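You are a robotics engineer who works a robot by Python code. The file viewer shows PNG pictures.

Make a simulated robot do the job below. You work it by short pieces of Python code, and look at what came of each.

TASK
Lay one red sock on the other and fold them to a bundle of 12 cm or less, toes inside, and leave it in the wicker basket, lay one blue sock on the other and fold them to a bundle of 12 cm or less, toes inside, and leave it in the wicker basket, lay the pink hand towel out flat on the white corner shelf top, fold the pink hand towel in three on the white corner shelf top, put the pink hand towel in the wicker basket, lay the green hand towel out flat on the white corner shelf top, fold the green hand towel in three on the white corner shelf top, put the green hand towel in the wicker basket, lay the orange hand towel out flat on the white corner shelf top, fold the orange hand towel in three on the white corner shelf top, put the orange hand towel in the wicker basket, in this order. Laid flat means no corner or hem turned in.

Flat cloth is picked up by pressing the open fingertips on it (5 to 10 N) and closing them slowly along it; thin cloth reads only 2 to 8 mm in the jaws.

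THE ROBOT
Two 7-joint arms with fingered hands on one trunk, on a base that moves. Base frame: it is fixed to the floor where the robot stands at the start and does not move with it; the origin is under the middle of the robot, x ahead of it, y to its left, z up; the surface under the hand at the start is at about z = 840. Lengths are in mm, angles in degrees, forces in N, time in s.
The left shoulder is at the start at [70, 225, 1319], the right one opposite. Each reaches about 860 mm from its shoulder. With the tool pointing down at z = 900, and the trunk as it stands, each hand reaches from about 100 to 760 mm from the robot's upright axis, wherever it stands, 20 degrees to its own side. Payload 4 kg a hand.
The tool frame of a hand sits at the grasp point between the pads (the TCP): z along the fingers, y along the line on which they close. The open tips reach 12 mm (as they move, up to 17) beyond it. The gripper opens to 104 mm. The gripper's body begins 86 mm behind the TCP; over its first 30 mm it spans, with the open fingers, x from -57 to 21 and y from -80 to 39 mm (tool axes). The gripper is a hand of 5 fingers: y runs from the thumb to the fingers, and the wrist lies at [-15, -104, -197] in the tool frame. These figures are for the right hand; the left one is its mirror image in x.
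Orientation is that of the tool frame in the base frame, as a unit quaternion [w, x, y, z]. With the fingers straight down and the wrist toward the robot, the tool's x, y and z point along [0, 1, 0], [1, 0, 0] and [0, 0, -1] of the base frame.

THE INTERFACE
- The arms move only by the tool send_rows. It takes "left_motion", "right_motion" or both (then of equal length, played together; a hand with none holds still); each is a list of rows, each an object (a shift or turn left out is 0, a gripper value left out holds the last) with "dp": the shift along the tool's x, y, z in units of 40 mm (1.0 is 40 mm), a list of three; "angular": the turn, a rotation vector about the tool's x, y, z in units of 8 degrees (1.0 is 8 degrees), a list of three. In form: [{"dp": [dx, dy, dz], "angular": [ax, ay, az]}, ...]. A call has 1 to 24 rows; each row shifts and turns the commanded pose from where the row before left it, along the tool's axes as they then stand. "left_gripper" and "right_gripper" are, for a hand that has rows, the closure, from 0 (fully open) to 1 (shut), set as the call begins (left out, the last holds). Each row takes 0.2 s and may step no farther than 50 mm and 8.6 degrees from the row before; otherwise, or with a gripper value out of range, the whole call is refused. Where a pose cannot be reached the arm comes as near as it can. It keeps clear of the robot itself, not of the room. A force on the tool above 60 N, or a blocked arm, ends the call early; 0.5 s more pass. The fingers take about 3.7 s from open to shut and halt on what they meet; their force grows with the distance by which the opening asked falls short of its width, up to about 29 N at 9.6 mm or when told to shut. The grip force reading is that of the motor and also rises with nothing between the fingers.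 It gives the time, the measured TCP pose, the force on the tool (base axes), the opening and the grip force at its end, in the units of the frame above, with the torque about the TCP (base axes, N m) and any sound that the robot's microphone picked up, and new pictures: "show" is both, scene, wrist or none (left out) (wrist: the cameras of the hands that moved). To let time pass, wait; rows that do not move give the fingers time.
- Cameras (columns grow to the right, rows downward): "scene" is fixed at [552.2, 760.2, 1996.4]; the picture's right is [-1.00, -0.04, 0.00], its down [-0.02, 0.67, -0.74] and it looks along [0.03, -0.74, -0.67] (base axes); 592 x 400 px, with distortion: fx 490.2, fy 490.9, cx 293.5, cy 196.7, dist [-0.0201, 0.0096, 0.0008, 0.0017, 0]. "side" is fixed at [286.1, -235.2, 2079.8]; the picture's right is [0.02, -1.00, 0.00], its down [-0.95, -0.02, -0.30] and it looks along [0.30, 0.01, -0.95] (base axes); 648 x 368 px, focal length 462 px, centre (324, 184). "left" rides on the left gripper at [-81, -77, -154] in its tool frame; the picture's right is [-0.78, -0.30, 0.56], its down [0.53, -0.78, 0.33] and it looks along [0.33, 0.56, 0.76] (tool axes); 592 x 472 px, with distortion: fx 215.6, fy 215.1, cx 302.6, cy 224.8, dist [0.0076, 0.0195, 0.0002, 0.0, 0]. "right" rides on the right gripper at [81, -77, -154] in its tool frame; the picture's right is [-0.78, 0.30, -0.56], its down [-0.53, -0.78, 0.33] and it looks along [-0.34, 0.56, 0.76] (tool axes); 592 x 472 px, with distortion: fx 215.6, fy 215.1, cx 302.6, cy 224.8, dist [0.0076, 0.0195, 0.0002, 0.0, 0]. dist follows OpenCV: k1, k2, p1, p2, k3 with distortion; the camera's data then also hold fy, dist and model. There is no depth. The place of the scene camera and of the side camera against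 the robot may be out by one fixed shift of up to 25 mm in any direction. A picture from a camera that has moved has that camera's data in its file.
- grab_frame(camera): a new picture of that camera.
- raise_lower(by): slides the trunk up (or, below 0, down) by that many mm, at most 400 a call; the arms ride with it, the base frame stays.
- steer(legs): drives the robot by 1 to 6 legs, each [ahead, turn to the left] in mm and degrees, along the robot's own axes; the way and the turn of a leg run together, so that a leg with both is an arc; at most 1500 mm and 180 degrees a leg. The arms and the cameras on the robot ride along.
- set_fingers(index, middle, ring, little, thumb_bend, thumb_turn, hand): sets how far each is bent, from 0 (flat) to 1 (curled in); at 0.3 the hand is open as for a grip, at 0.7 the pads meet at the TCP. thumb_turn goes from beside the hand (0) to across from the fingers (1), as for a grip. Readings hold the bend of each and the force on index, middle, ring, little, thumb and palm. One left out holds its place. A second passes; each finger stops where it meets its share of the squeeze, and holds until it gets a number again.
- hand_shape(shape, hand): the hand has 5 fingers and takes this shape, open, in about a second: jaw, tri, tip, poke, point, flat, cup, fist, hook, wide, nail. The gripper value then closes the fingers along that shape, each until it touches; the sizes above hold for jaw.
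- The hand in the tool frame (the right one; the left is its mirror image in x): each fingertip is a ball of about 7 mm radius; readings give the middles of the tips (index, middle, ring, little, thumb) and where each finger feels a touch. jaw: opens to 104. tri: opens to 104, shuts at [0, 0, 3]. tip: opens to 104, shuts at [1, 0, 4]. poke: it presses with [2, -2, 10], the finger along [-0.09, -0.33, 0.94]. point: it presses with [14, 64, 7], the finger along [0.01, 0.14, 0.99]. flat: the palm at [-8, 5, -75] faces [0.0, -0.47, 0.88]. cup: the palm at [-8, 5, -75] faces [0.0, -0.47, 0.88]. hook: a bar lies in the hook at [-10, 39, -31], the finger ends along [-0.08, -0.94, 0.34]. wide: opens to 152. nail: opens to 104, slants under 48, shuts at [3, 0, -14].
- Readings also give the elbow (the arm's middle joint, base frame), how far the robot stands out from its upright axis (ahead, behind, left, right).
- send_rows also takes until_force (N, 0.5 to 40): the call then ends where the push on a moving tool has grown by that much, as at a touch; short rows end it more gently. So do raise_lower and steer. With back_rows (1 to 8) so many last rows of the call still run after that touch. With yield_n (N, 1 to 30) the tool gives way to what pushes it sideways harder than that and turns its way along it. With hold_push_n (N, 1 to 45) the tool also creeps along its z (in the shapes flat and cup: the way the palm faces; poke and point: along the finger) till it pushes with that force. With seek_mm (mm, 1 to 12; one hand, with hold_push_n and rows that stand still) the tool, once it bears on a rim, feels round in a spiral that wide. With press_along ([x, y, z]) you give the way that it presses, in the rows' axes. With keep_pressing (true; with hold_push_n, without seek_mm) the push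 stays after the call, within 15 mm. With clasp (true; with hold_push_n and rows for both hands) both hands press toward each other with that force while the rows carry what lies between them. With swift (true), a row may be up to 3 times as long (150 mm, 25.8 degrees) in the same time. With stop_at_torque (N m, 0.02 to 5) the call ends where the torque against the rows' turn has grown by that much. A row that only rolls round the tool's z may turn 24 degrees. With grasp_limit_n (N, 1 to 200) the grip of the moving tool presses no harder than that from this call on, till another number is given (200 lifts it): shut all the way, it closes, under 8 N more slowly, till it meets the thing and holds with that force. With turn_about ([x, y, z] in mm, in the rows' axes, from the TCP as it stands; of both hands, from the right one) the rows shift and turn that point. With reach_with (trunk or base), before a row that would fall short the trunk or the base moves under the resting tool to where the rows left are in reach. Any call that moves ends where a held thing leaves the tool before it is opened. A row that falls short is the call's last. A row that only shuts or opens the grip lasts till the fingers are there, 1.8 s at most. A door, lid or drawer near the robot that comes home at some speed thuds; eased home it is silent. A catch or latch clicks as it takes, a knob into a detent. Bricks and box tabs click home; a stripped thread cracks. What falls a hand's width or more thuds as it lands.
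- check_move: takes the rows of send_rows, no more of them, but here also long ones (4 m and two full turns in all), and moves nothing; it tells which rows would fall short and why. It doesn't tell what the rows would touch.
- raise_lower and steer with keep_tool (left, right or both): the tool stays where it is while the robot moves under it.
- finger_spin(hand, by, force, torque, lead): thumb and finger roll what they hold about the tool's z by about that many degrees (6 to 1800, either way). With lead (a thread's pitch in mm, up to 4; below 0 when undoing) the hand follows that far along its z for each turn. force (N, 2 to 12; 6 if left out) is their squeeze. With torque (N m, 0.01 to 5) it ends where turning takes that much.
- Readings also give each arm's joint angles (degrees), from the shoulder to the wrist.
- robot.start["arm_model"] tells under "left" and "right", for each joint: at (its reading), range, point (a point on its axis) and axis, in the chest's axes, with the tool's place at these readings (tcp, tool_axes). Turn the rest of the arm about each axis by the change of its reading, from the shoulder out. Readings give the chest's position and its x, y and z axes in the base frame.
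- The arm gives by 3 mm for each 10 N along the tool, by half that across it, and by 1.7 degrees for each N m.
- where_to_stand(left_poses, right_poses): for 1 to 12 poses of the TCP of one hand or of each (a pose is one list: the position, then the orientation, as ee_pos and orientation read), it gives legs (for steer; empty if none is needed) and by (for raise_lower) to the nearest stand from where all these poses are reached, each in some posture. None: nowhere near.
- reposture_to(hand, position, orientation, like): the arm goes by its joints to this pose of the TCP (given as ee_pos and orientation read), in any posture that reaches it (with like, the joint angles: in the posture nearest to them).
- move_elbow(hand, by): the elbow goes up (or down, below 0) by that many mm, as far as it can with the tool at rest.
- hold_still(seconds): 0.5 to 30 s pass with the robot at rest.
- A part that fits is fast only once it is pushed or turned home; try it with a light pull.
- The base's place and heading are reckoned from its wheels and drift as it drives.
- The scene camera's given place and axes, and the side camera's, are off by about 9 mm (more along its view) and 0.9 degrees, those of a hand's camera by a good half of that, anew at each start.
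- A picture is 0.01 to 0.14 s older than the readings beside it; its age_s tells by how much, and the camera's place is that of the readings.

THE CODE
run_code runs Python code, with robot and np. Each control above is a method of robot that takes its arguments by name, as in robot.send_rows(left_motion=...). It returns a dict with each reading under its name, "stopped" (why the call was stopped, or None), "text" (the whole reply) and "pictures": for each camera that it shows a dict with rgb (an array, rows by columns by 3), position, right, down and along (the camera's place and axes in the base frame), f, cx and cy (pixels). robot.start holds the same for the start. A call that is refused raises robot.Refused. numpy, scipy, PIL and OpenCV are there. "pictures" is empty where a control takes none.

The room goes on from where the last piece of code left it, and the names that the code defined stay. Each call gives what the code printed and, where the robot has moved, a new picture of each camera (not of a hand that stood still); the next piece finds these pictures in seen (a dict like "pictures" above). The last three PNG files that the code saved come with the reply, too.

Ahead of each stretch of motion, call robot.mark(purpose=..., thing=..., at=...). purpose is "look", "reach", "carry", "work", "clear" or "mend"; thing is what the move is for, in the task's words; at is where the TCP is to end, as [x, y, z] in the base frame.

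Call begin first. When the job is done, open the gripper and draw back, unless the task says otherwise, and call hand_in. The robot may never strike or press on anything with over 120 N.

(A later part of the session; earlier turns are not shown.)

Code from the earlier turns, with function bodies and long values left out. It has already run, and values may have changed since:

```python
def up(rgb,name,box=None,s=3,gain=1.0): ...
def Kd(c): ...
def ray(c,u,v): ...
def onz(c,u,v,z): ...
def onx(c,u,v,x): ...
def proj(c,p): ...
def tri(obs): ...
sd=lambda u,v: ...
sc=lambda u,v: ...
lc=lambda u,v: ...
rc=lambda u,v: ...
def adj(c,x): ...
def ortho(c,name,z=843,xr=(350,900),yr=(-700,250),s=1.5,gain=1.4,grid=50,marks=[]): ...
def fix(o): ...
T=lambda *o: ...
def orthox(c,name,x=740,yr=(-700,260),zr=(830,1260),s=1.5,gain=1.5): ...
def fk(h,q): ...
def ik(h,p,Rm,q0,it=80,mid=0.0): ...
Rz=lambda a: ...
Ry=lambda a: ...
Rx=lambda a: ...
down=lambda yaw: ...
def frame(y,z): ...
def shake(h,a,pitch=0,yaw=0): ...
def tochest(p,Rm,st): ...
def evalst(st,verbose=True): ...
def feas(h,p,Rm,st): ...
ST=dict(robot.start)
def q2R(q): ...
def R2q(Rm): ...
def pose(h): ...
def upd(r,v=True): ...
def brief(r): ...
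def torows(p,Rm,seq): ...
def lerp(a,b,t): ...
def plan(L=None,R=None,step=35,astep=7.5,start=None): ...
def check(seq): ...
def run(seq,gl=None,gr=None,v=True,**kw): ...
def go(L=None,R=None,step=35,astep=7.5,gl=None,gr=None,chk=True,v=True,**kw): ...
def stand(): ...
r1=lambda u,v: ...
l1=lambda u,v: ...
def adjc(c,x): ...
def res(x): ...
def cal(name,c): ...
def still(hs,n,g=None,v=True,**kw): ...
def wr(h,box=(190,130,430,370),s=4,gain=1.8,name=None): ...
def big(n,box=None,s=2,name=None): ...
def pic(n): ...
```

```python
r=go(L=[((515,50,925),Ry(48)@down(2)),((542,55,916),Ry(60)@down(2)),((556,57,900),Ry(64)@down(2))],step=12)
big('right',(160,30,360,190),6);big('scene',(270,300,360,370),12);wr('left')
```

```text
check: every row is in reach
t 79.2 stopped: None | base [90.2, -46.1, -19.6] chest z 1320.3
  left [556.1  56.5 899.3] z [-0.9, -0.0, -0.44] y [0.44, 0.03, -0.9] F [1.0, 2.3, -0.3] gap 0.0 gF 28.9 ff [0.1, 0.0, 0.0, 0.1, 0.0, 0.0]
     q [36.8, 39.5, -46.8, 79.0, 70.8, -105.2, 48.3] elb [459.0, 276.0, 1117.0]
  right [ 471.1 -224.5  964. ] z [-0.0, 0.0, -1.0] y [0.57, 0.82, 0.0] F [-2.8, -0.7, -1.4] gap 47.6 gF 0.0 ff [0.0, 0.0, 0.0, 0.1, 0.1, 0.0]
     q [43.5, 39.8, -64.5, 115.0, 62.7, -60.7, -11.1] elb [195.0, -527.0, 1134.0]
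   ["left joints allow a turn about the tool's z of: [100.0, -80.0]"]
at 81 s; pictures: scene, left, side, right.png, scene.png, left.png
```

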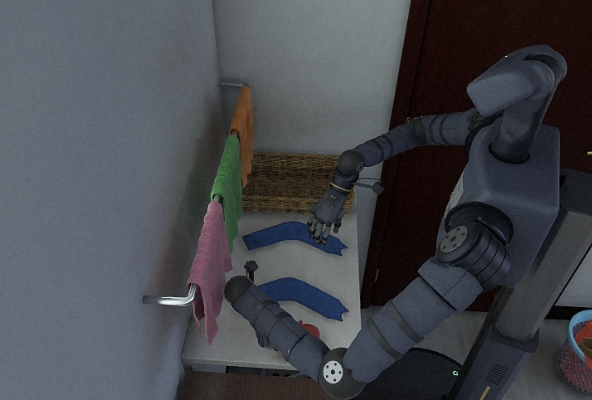

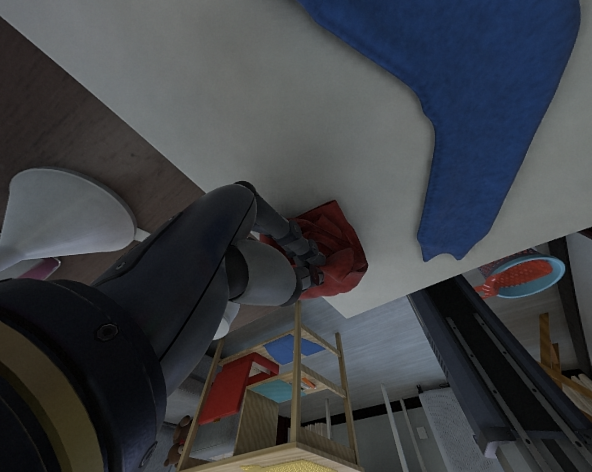

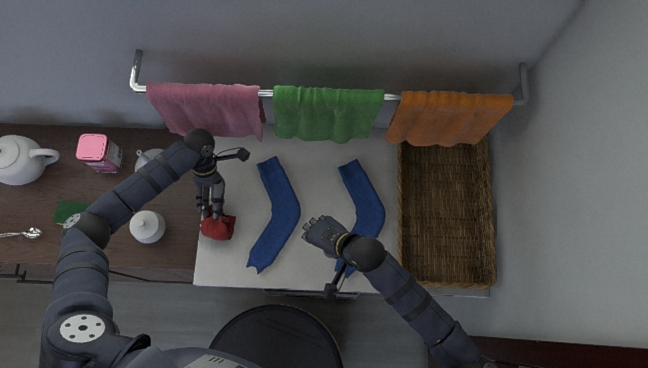

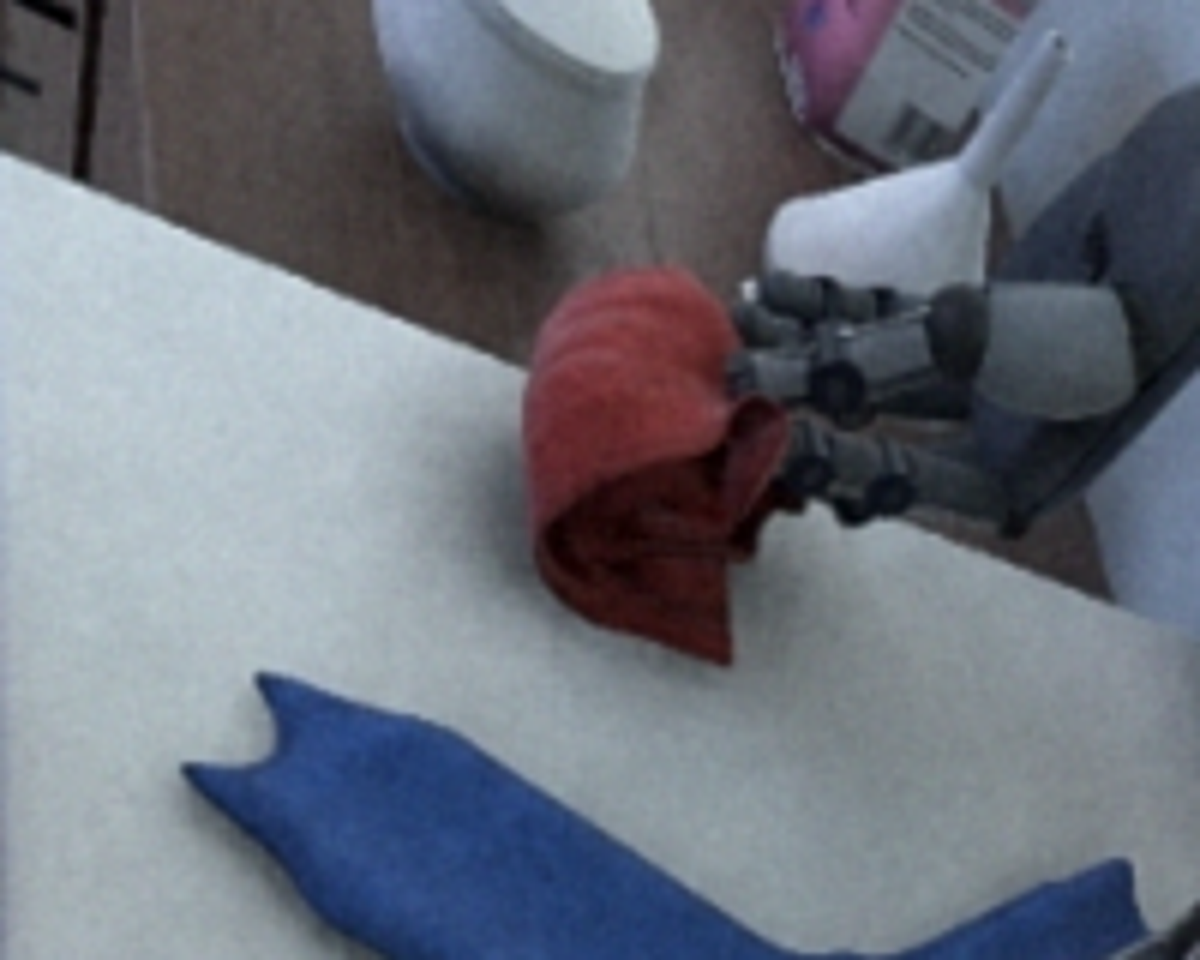

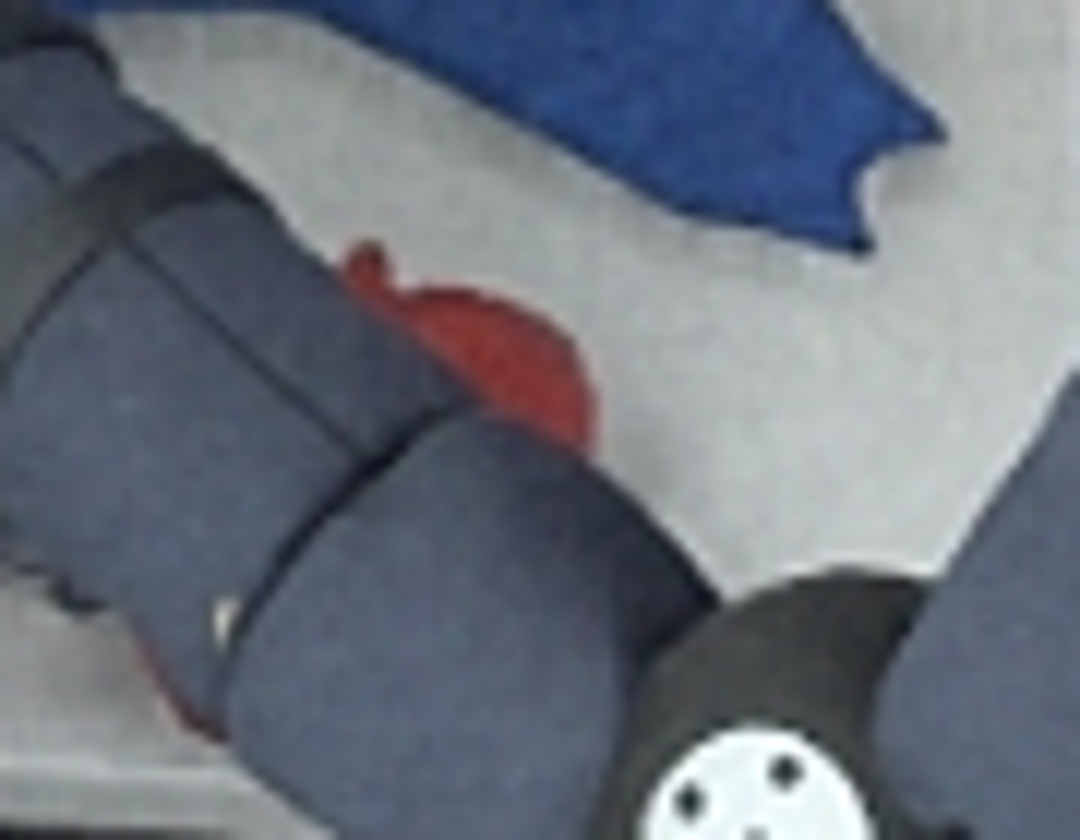

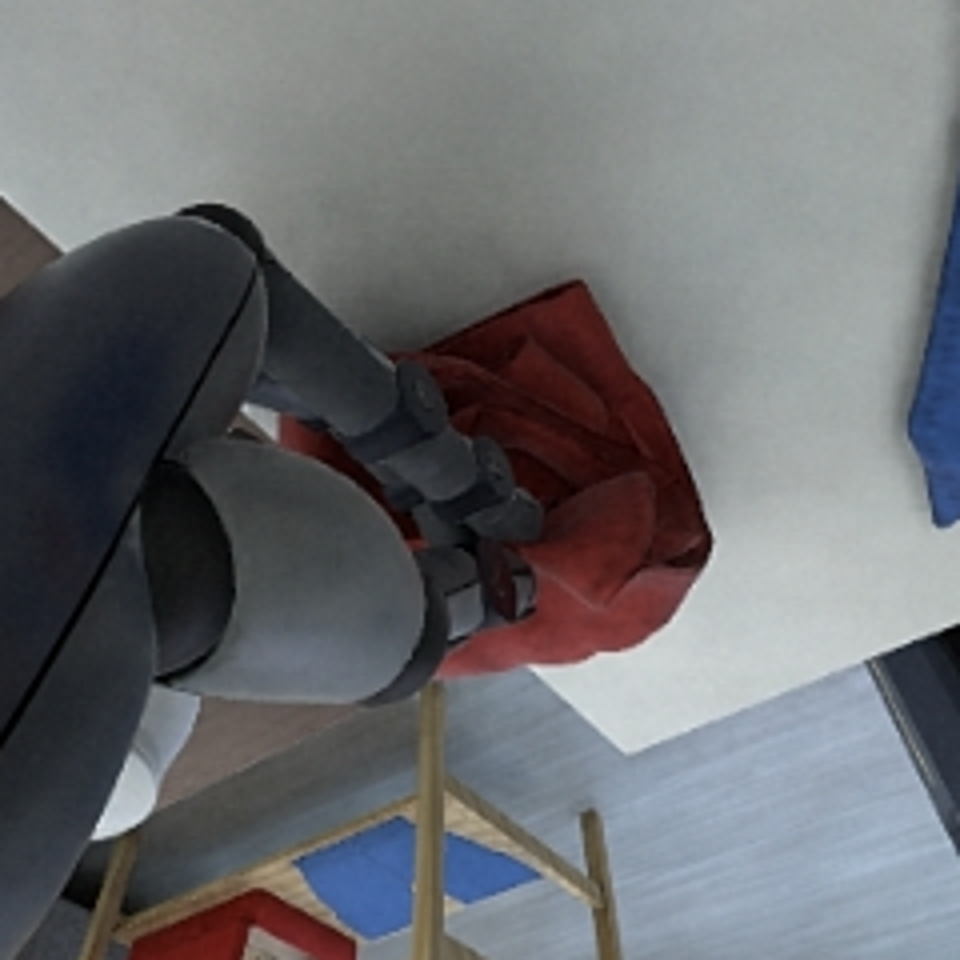

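```python
r=go(L=[((567,54,886),Ry(64)@down(2)),((572,52,874),Ry(60)@down(2))],step=8,v=False)
print(ST['left_contact_force'])
robot.mark(purpose='clear',thing='red socks',at=[630,60,970])
r=still(['left'],3,.8,v=False)
r=go(L=[((600,52,880),Ry(48)@down(2)),((625,55,915),Ry(28)@down(-5)),((630,70,975),Ry(0)@down(-25))],step=[10,16,22])
big('right',(160,30,360,190),6);big('scene',(260,290,360,370),11);big('side',(190,190,270,290),10)
```

```text
check: every row is in reach
[2.3, -0.5, 2.2]
check: every row is in reach
t 90.9 stopped: None | base [90.2, -46.1, -19.6] chest z 1319.7
  left [629.6  70.7 973.7] z [0.0, -0.0, -1.0] y [0.91, -0.42, 0.0] F [-1.2, 0.8, -1.3] gap 20.7 gF 0.0 ff [0.0, 0.0, 0.0, 0.0, 0.0, 0.0]
     q [22.9, 66.8, -42.8, 122.8, 35.3, -60.6, 48.9] elb [398.0, 403.0, 1194.0]
  right [ 470.6 -224.   964.4] z [-0.0, 0.0, -1.0] y [0.57, 0.82, 0.0] F [-2.8, -0.9, -1.3] gap 47.6 gF 0.1 ff [0.0, 0.1, 0.1, 0.0, 0.0, 0.1]
     q [43.6, 39.8, -64.5, 115.1, 62.7, -60.8, -11.1] elb [195.0, -528.0, 1133.0]
   ["left joints allow a turn about the tool's z of: [210.0, -120.0]"]
at 91 s; pictures: scene, left, side, right.png, scene.png, side.png
```

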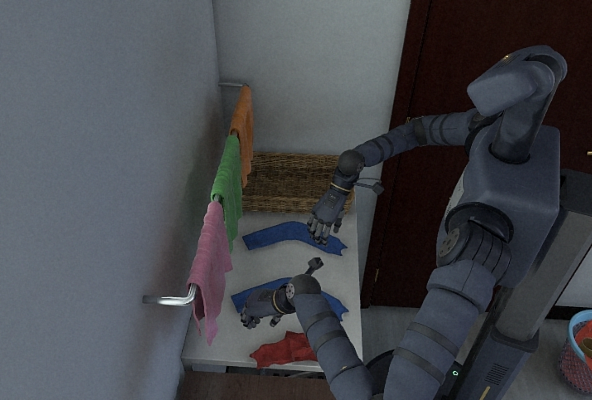

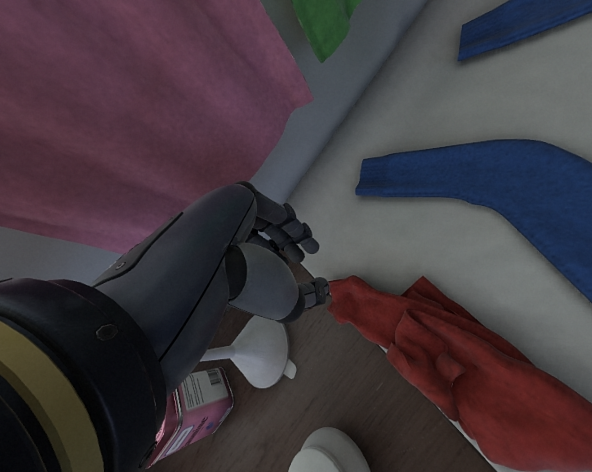

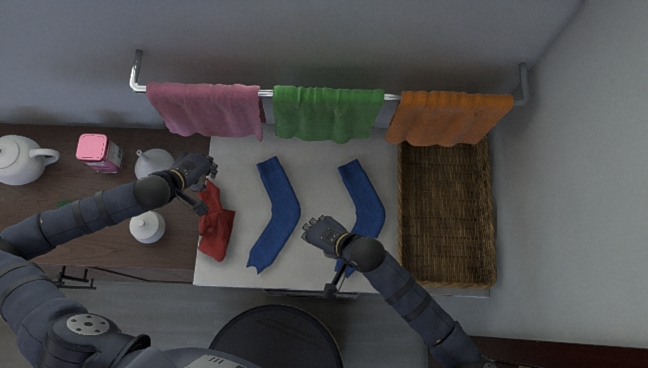

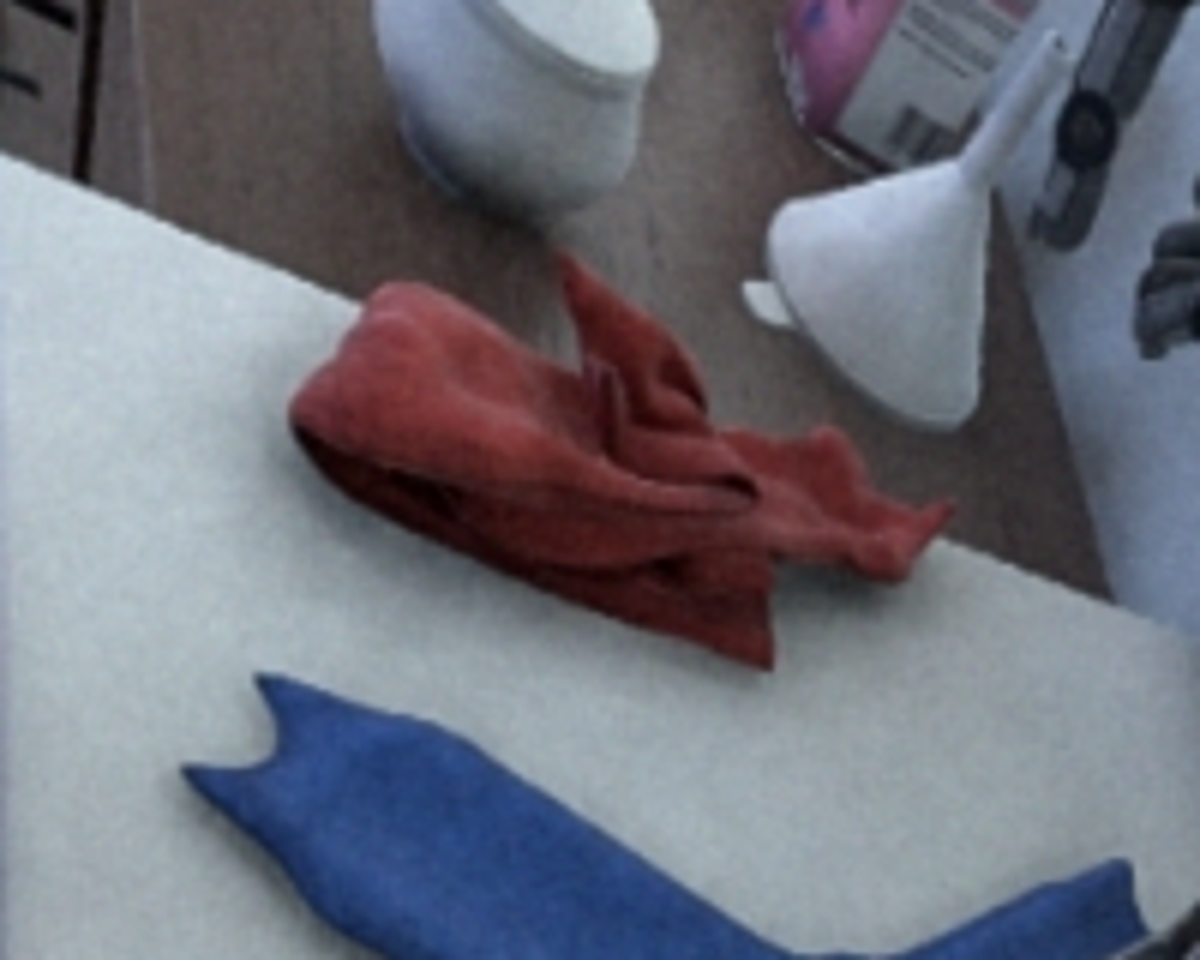

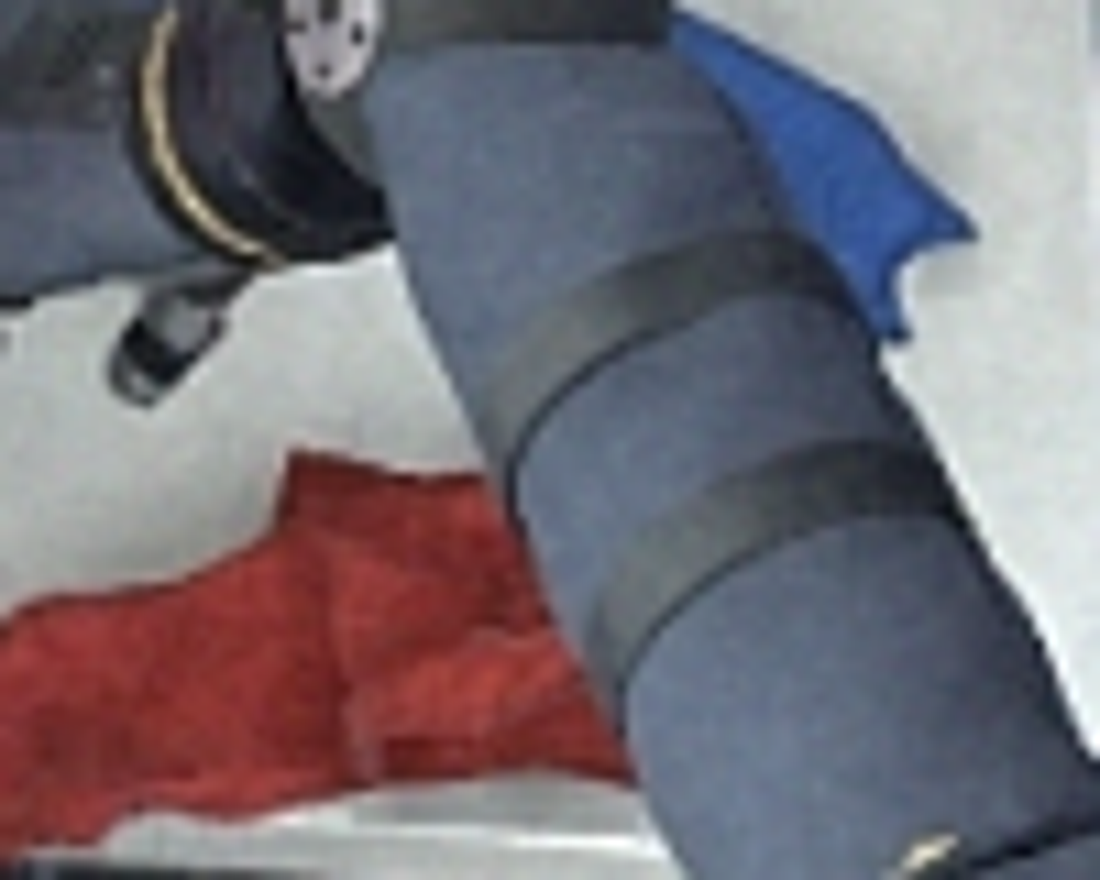

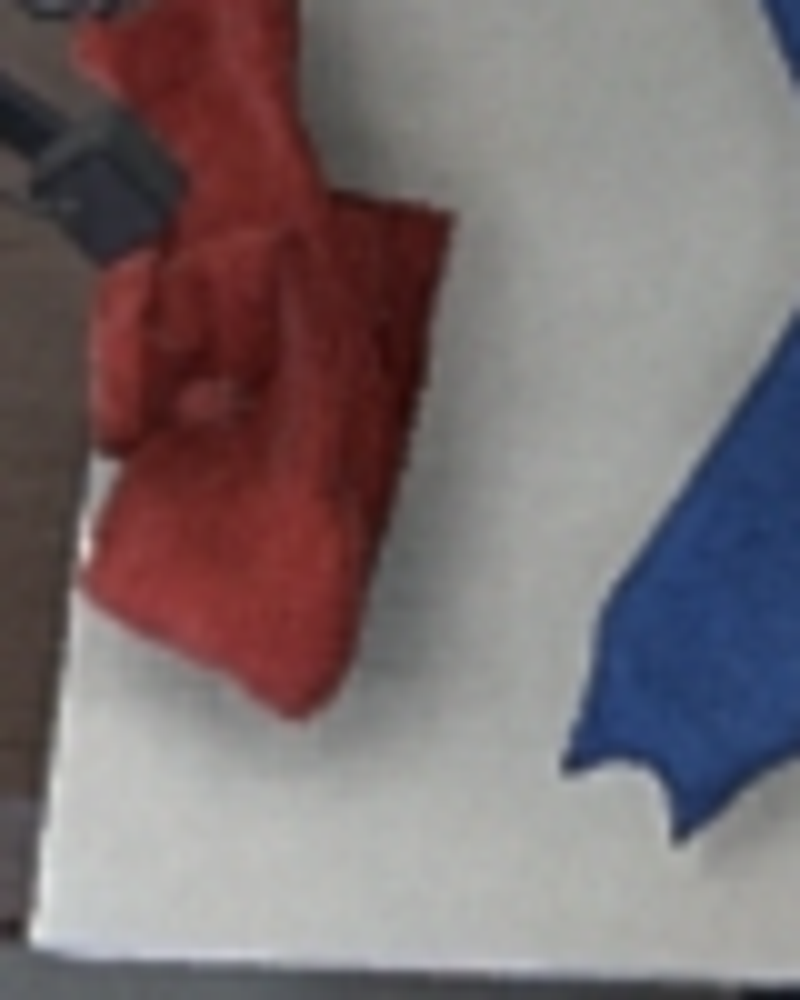

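```python
cl=pic('left');cs=pic('side');cr=pic('right')
wr('left',(300,230,592,472),4.4)
ortho(cl,'o1.png',z=855,xr=(420,720),yr=(-40,170),s=4,gain=2.2,grid=20)
ortho(cs,'o2.png',z=855,xr=(420,720),yr=(-40,170),s=4,gain=1.7,grid=20);
```

```text
at 91 s; pictures: left.png, o1.png, o2.png
```

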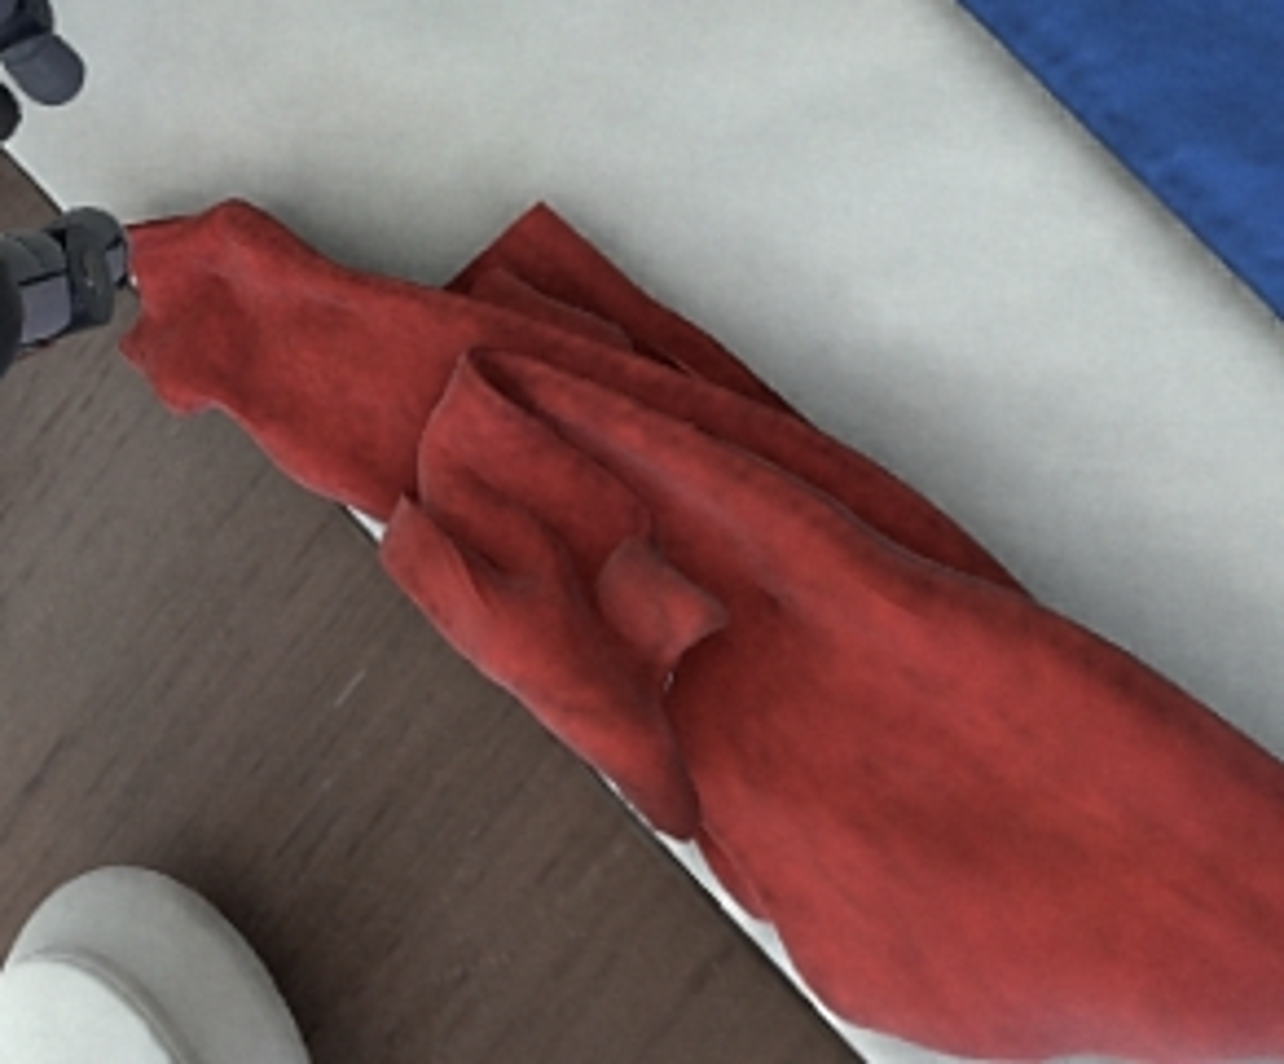

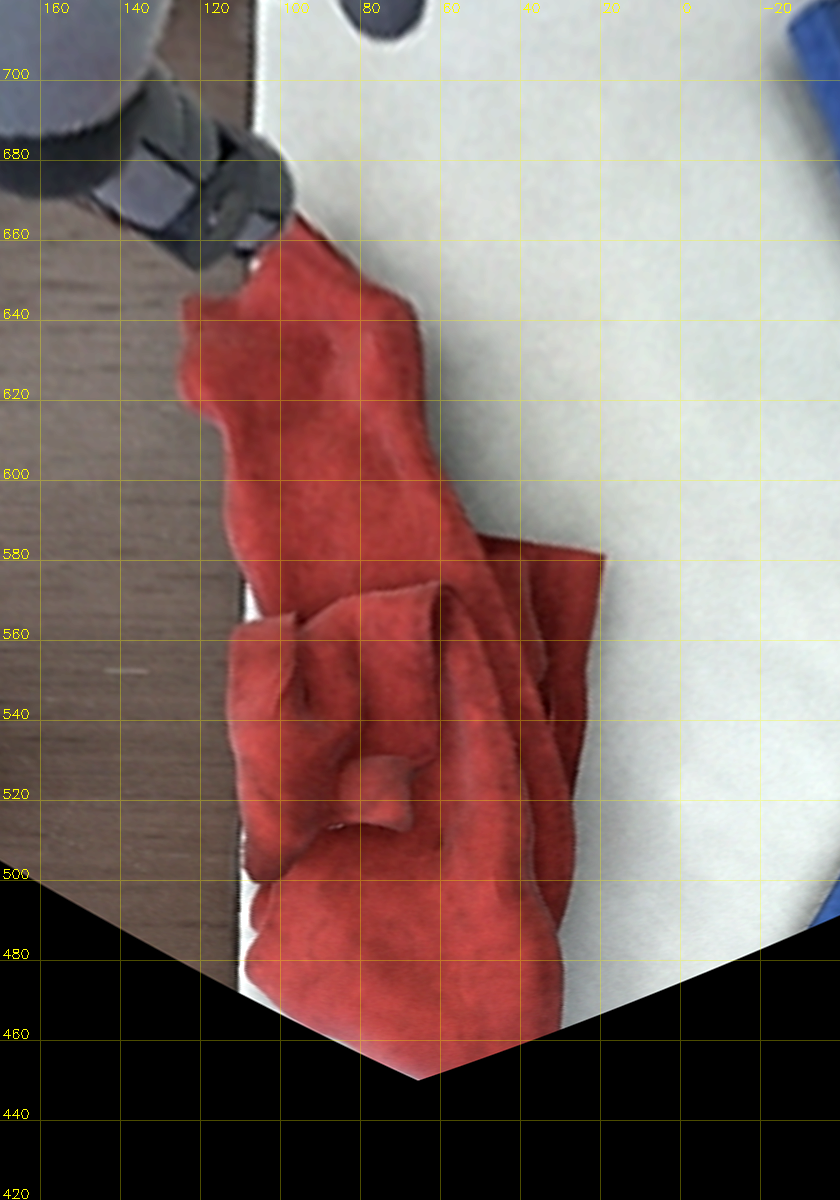

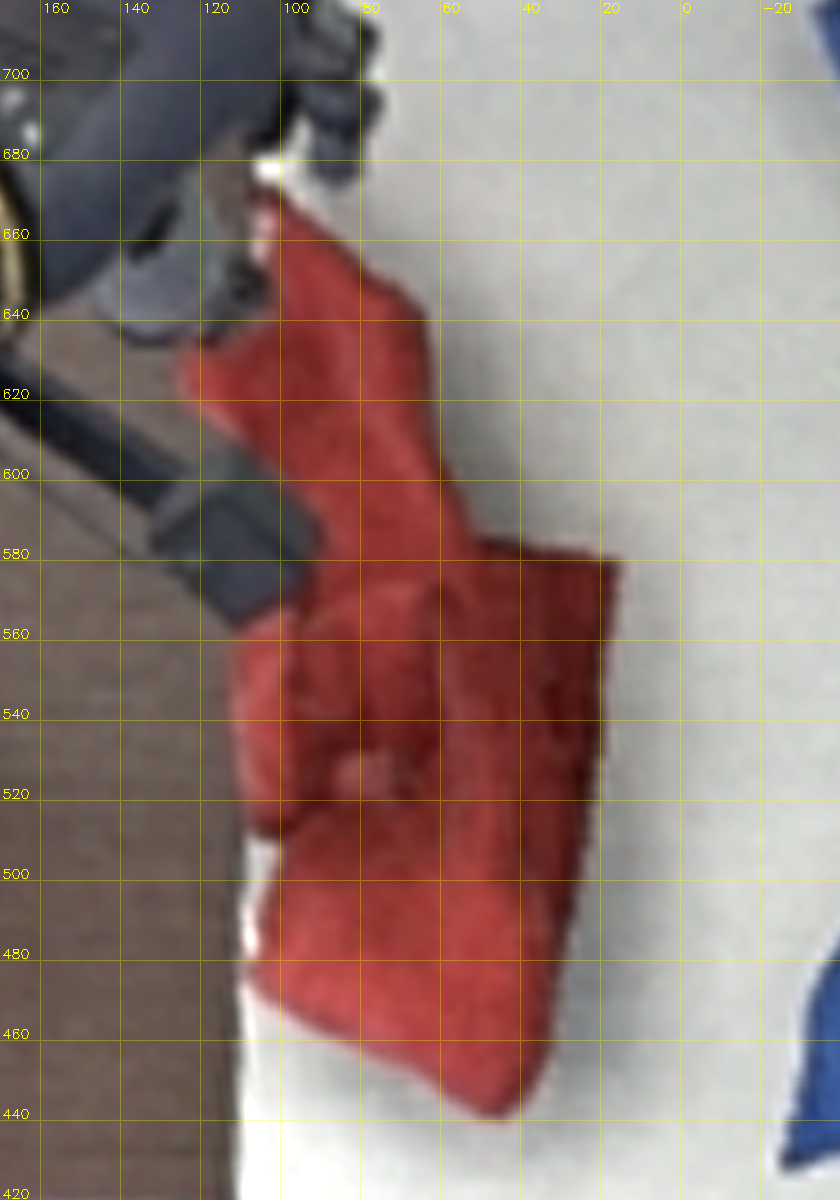

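```python
a=lambda u,v:(cl,300+(u+.5)/4.4-.5,230+(v+.5)/4.4-.5)
b=lambda u,v:(cr,160+(u+.5)/6-.5,30+(v+.5)/6-.5)
c=lambda u,v:(cs,190+(u+.5)/10-.5,190+(v+.5)/10-.5)
print('peak',tri([a(692,838),b(560,250)]),tri([b(560,250),c(108,455)]))
print('flap corner',tri([a(403,495),b(703,385)]))
print('Z turn right',tri([a(470,350),b(757,490)]))
print('curl',tri([a(725,622),b(595,368)]),tri([a(640,535),b(615,385)]),tri([a(650,540),b(612,455)]))
print('r2 toe bump',tri([a(235,200),b(890,575)]),tri([a(180,412),b(830,430)]))
print('heel right',tri([b(292,410),c(305,720)]),'cuff',tri([a(542,203),b(772,670)]))
big('right',(230,60,330,150),12)
```

```text
peak (array([504.8,  95.2, 889. ]), [1.7, 1.7]) (array([505. ,  94.1, 888.9]), [1.1, 1.1])
flap corner (array([563.3,  94.8, 867. ]), [2.1, 2.1])
Z turn right (array([571.5,  57.5, 869.7]), [0.2, 0.2])
curl (array([514.6,  65.8, 881.7]), [0.1, 0.1]) (array([526.4,  66.2, 876.9]), [4.0, 4.0]) (array([529. ,  65.4, 858.2]), [1.1, 1.1])
r2 toe bump (array([645.5,  69.8, 845.2]), [2.1, 2.1]) (array([624.1, 124. , 849.7]), [2.9, 2.9])
heel right (array([440.7,  43.7, 856.5]), [0.7, 0.7]) cuff (array([584. ,  17.9, 841.5]), [1.0, 1.0])
at 91 s; pictures: right.png
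```

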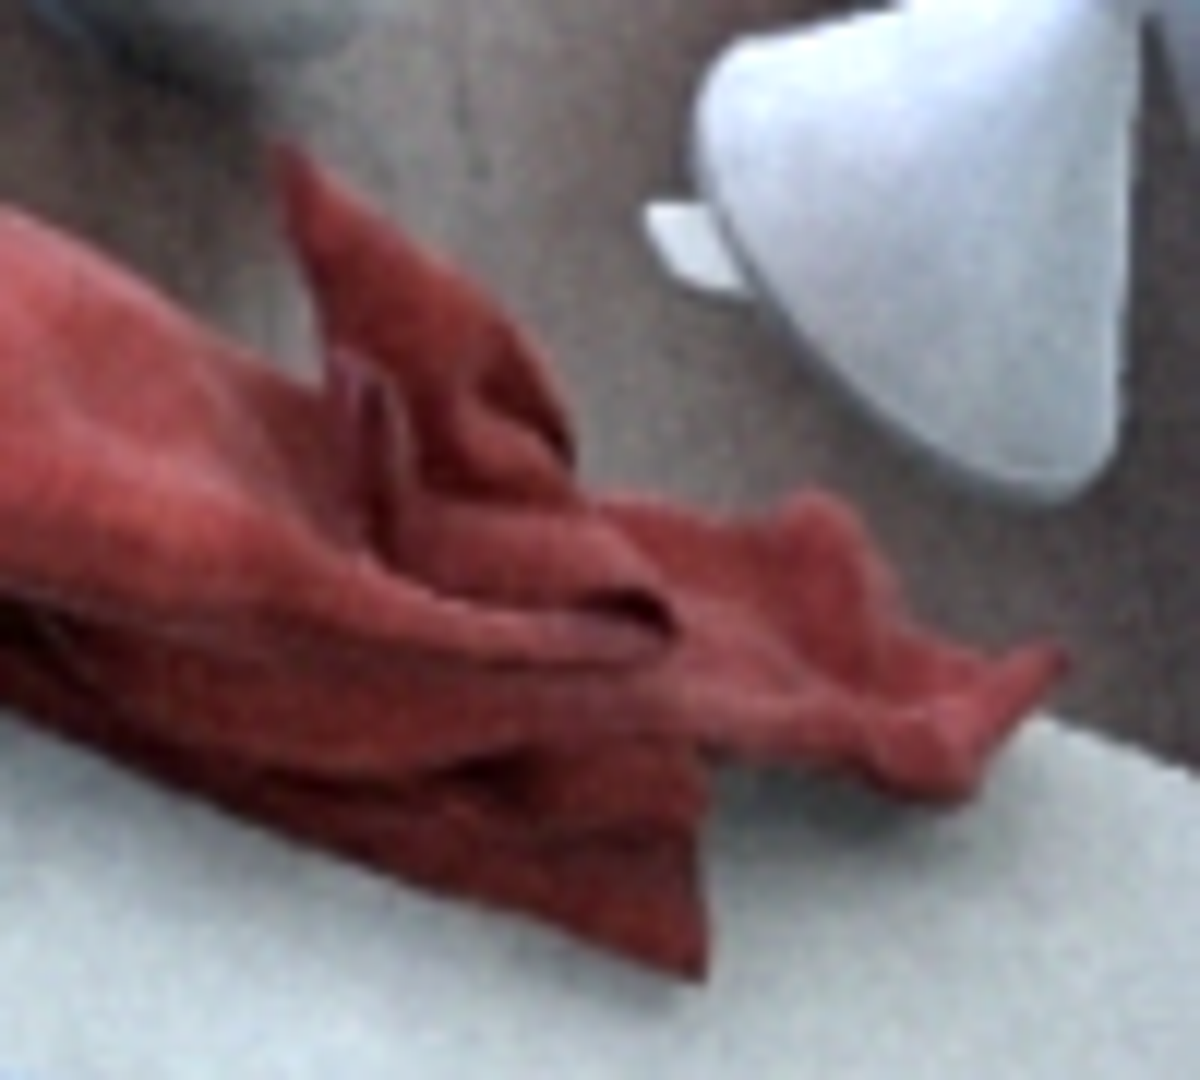

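```python
robot.mark(purpose='mend',thing='red socks',at=[630,88,868])
r=go(L=[((530,80,925),Ry(-8)@down(-80)),((517,81,877),Ry(-12)@down(-90))],step=[28,14],gl=.55,v=False)
big('right',(200,30,340,150),8.5,'r0.png')
r=still(['left'],9,1.0,v=False)
r=go(L=[((530,82,897),Ry(-5)@down(-90)),((560,84,908),Ry(5)@down(-90))],step=12)
big('right',(200,30,360,160),7.5);wr('left')
```

```text
check: every row is in reach
check: every row is in reach
t 100.2 stopped: None | base [90.2, -46.1, -19.6] chest z 1320.3
  left [560.9  83.9 908.3] z [-0.08, 0.0, -1.0] y [-0.0, -1.0, -0.0] F [2.3, -0.5, -1.2] gap 0.0 gF 29.0 ff [0.1, 0.1, 0.0, 0.0, 0.0, 0.1]
     q [32.1, 70.8, -60.6, 105.3, 100.4, -46.0, -54.1] elb [406.0, 409.0, 1220.0]
  right [ 471.1 -224.4  964.1] z [-0.0, 0.0, -1.0] y [0.57, 0.82, 0.0] F [-2.5, -1.2, -0.9] gap 47.6 gF 0.1 ff [0.0, 0.0, 0.1, 0.0, 0.1, 0.0]
     q [43.5, 39.8, -64.5, 115.0, 62.7, -60.7, -11.2] elb [195.0, -528.0, 1134.0]
   ["left joints allow a turn about the tool's z of: [160.0, -180.0]"]
at 100 s; pictures: scene, left, side, r0.png, right.png, left.png
```

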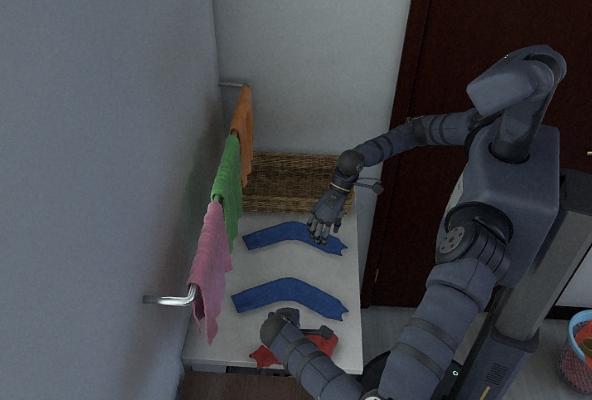

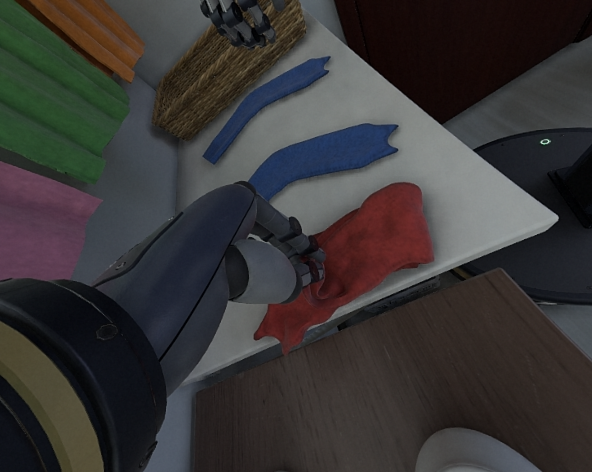

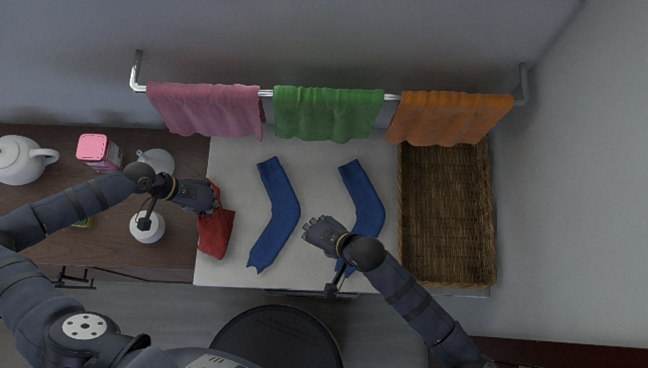

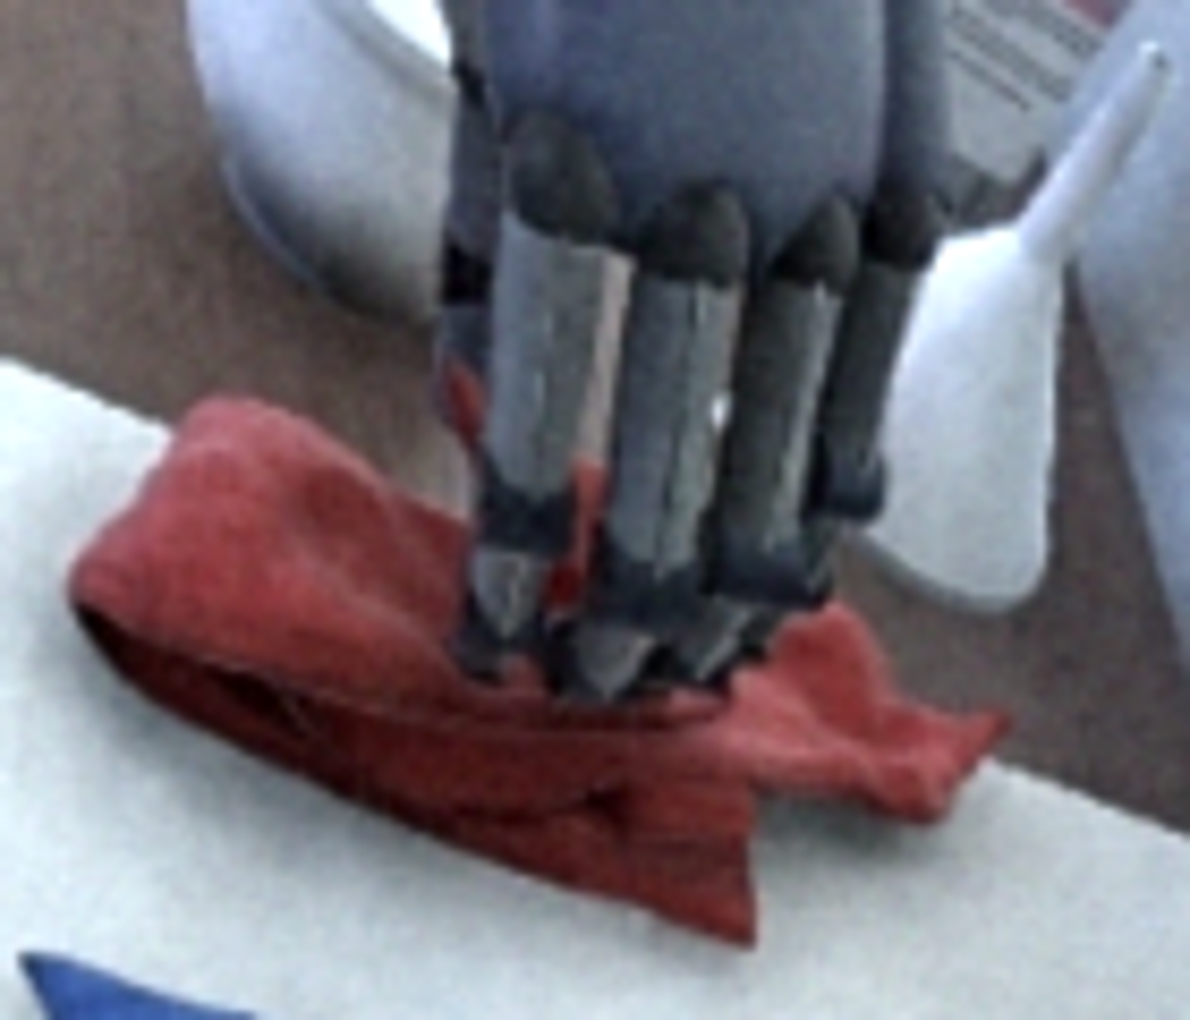

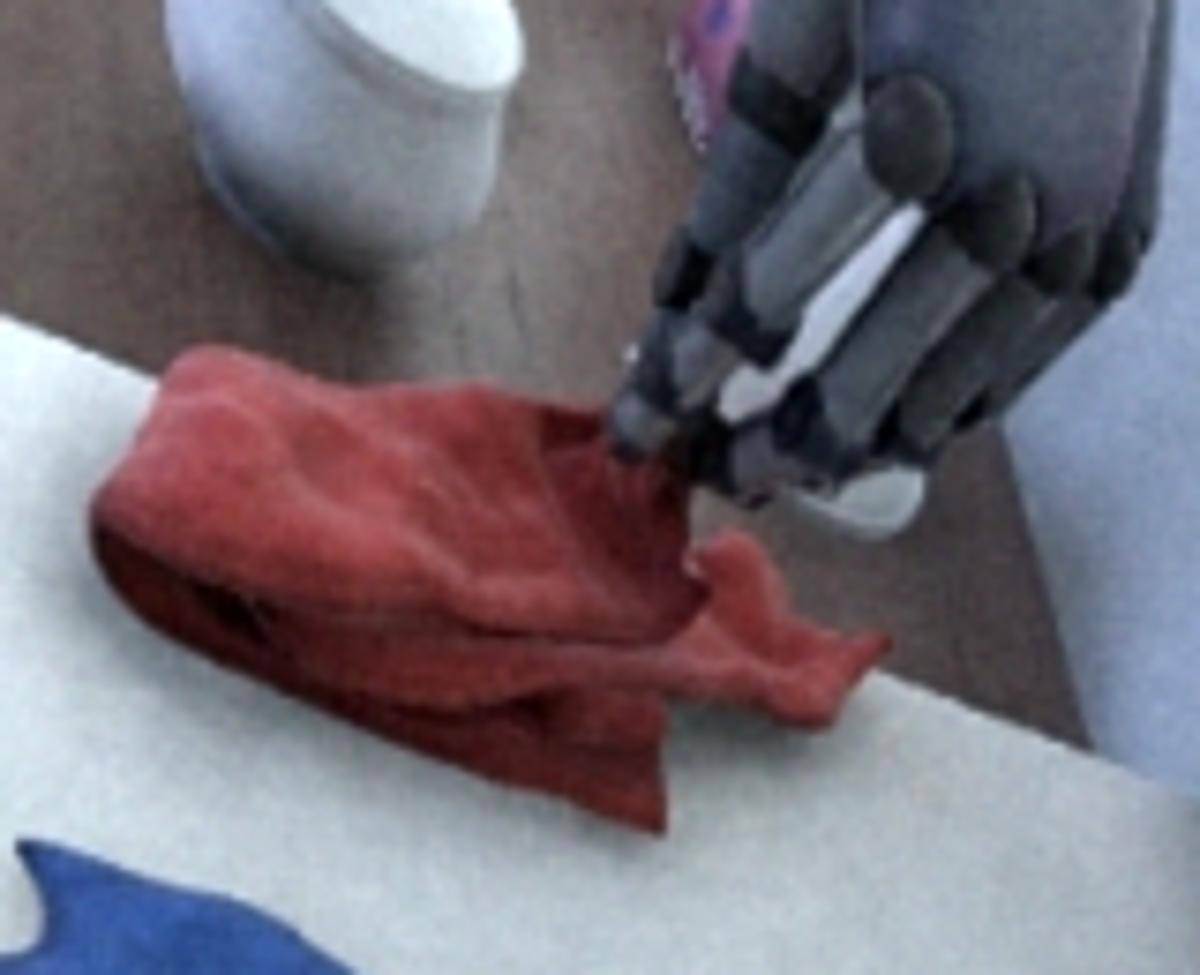

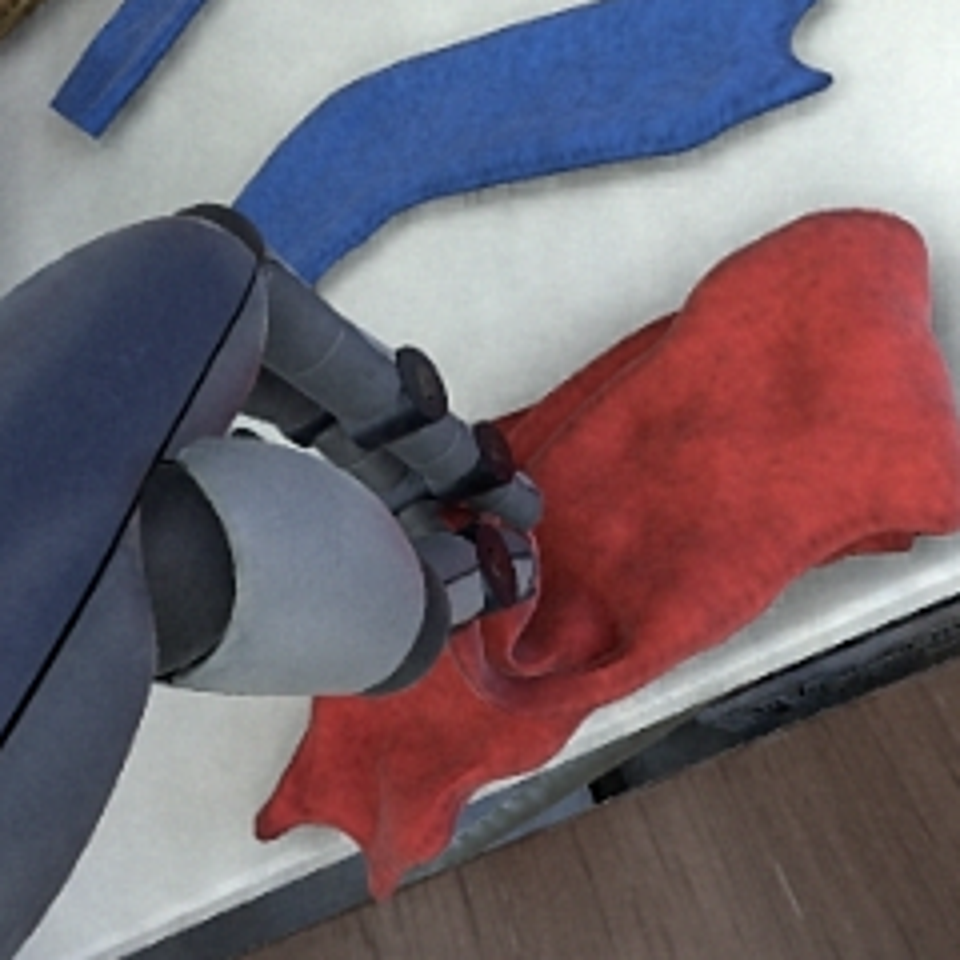

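```python
r=go(L=[((600,84,900),Ry(12)@down(-90)),((628,85,882),Ry(16)@down(-88)),((642,86,868),Ry(16)@down(-85))],step=12,v=False)
big('right',(200,30,360,160),7.5,'r0.png')
r=still(['left'],4,.65,v=False)
r=go(L=[((645,86,890),Ry(10)@down(-85)),((625,86,915),down(-82))],step=14)
big('right',(200,30,360,160),7.5);wr('left',(230,170,500,440),4)
```

```text
check: every row is in reach
check: every row is in reach
t 105.7 stopped: None | base [90.2, -46.1, -19.6] chest z 1321.1
  left [624.3  85.8 915.5] z [0.0, 0.0, -1.0] y [0.14, -0.99, -0.0] F [1.5, 2.9, -0.1] gap 38.2 gF 0.1 ff [0.0, 0.0, 0.0, 0.1, 0.0, 0.0]
     q [35.7, 68.3, -59.8, 99.3, 96.3, -43.7, -48.9] elb [418.0, 399.0, 1215.0]
  right [ 470.5 -224.2  964.3] z [-0.0, 0.0, -1.0] y [0.57, 0.82, 0.0] F [-2.6, -1.4, -0.8] gap 47.6 gF 0.0 ff [0.0, 0.0, 0.0, 0.1, 0.0, 0.0]
     q [43.4, 39.7, -64.5, 114.9, 62.6, -60.6, -11.2] elb [195.0, -527.0, 1134.0]
   ["left joints allow a turn about the tool's z of: [150.0, -180.0]"]
at 106 s; pictures: scene, left, side, r0.png, right.png, left.png
```

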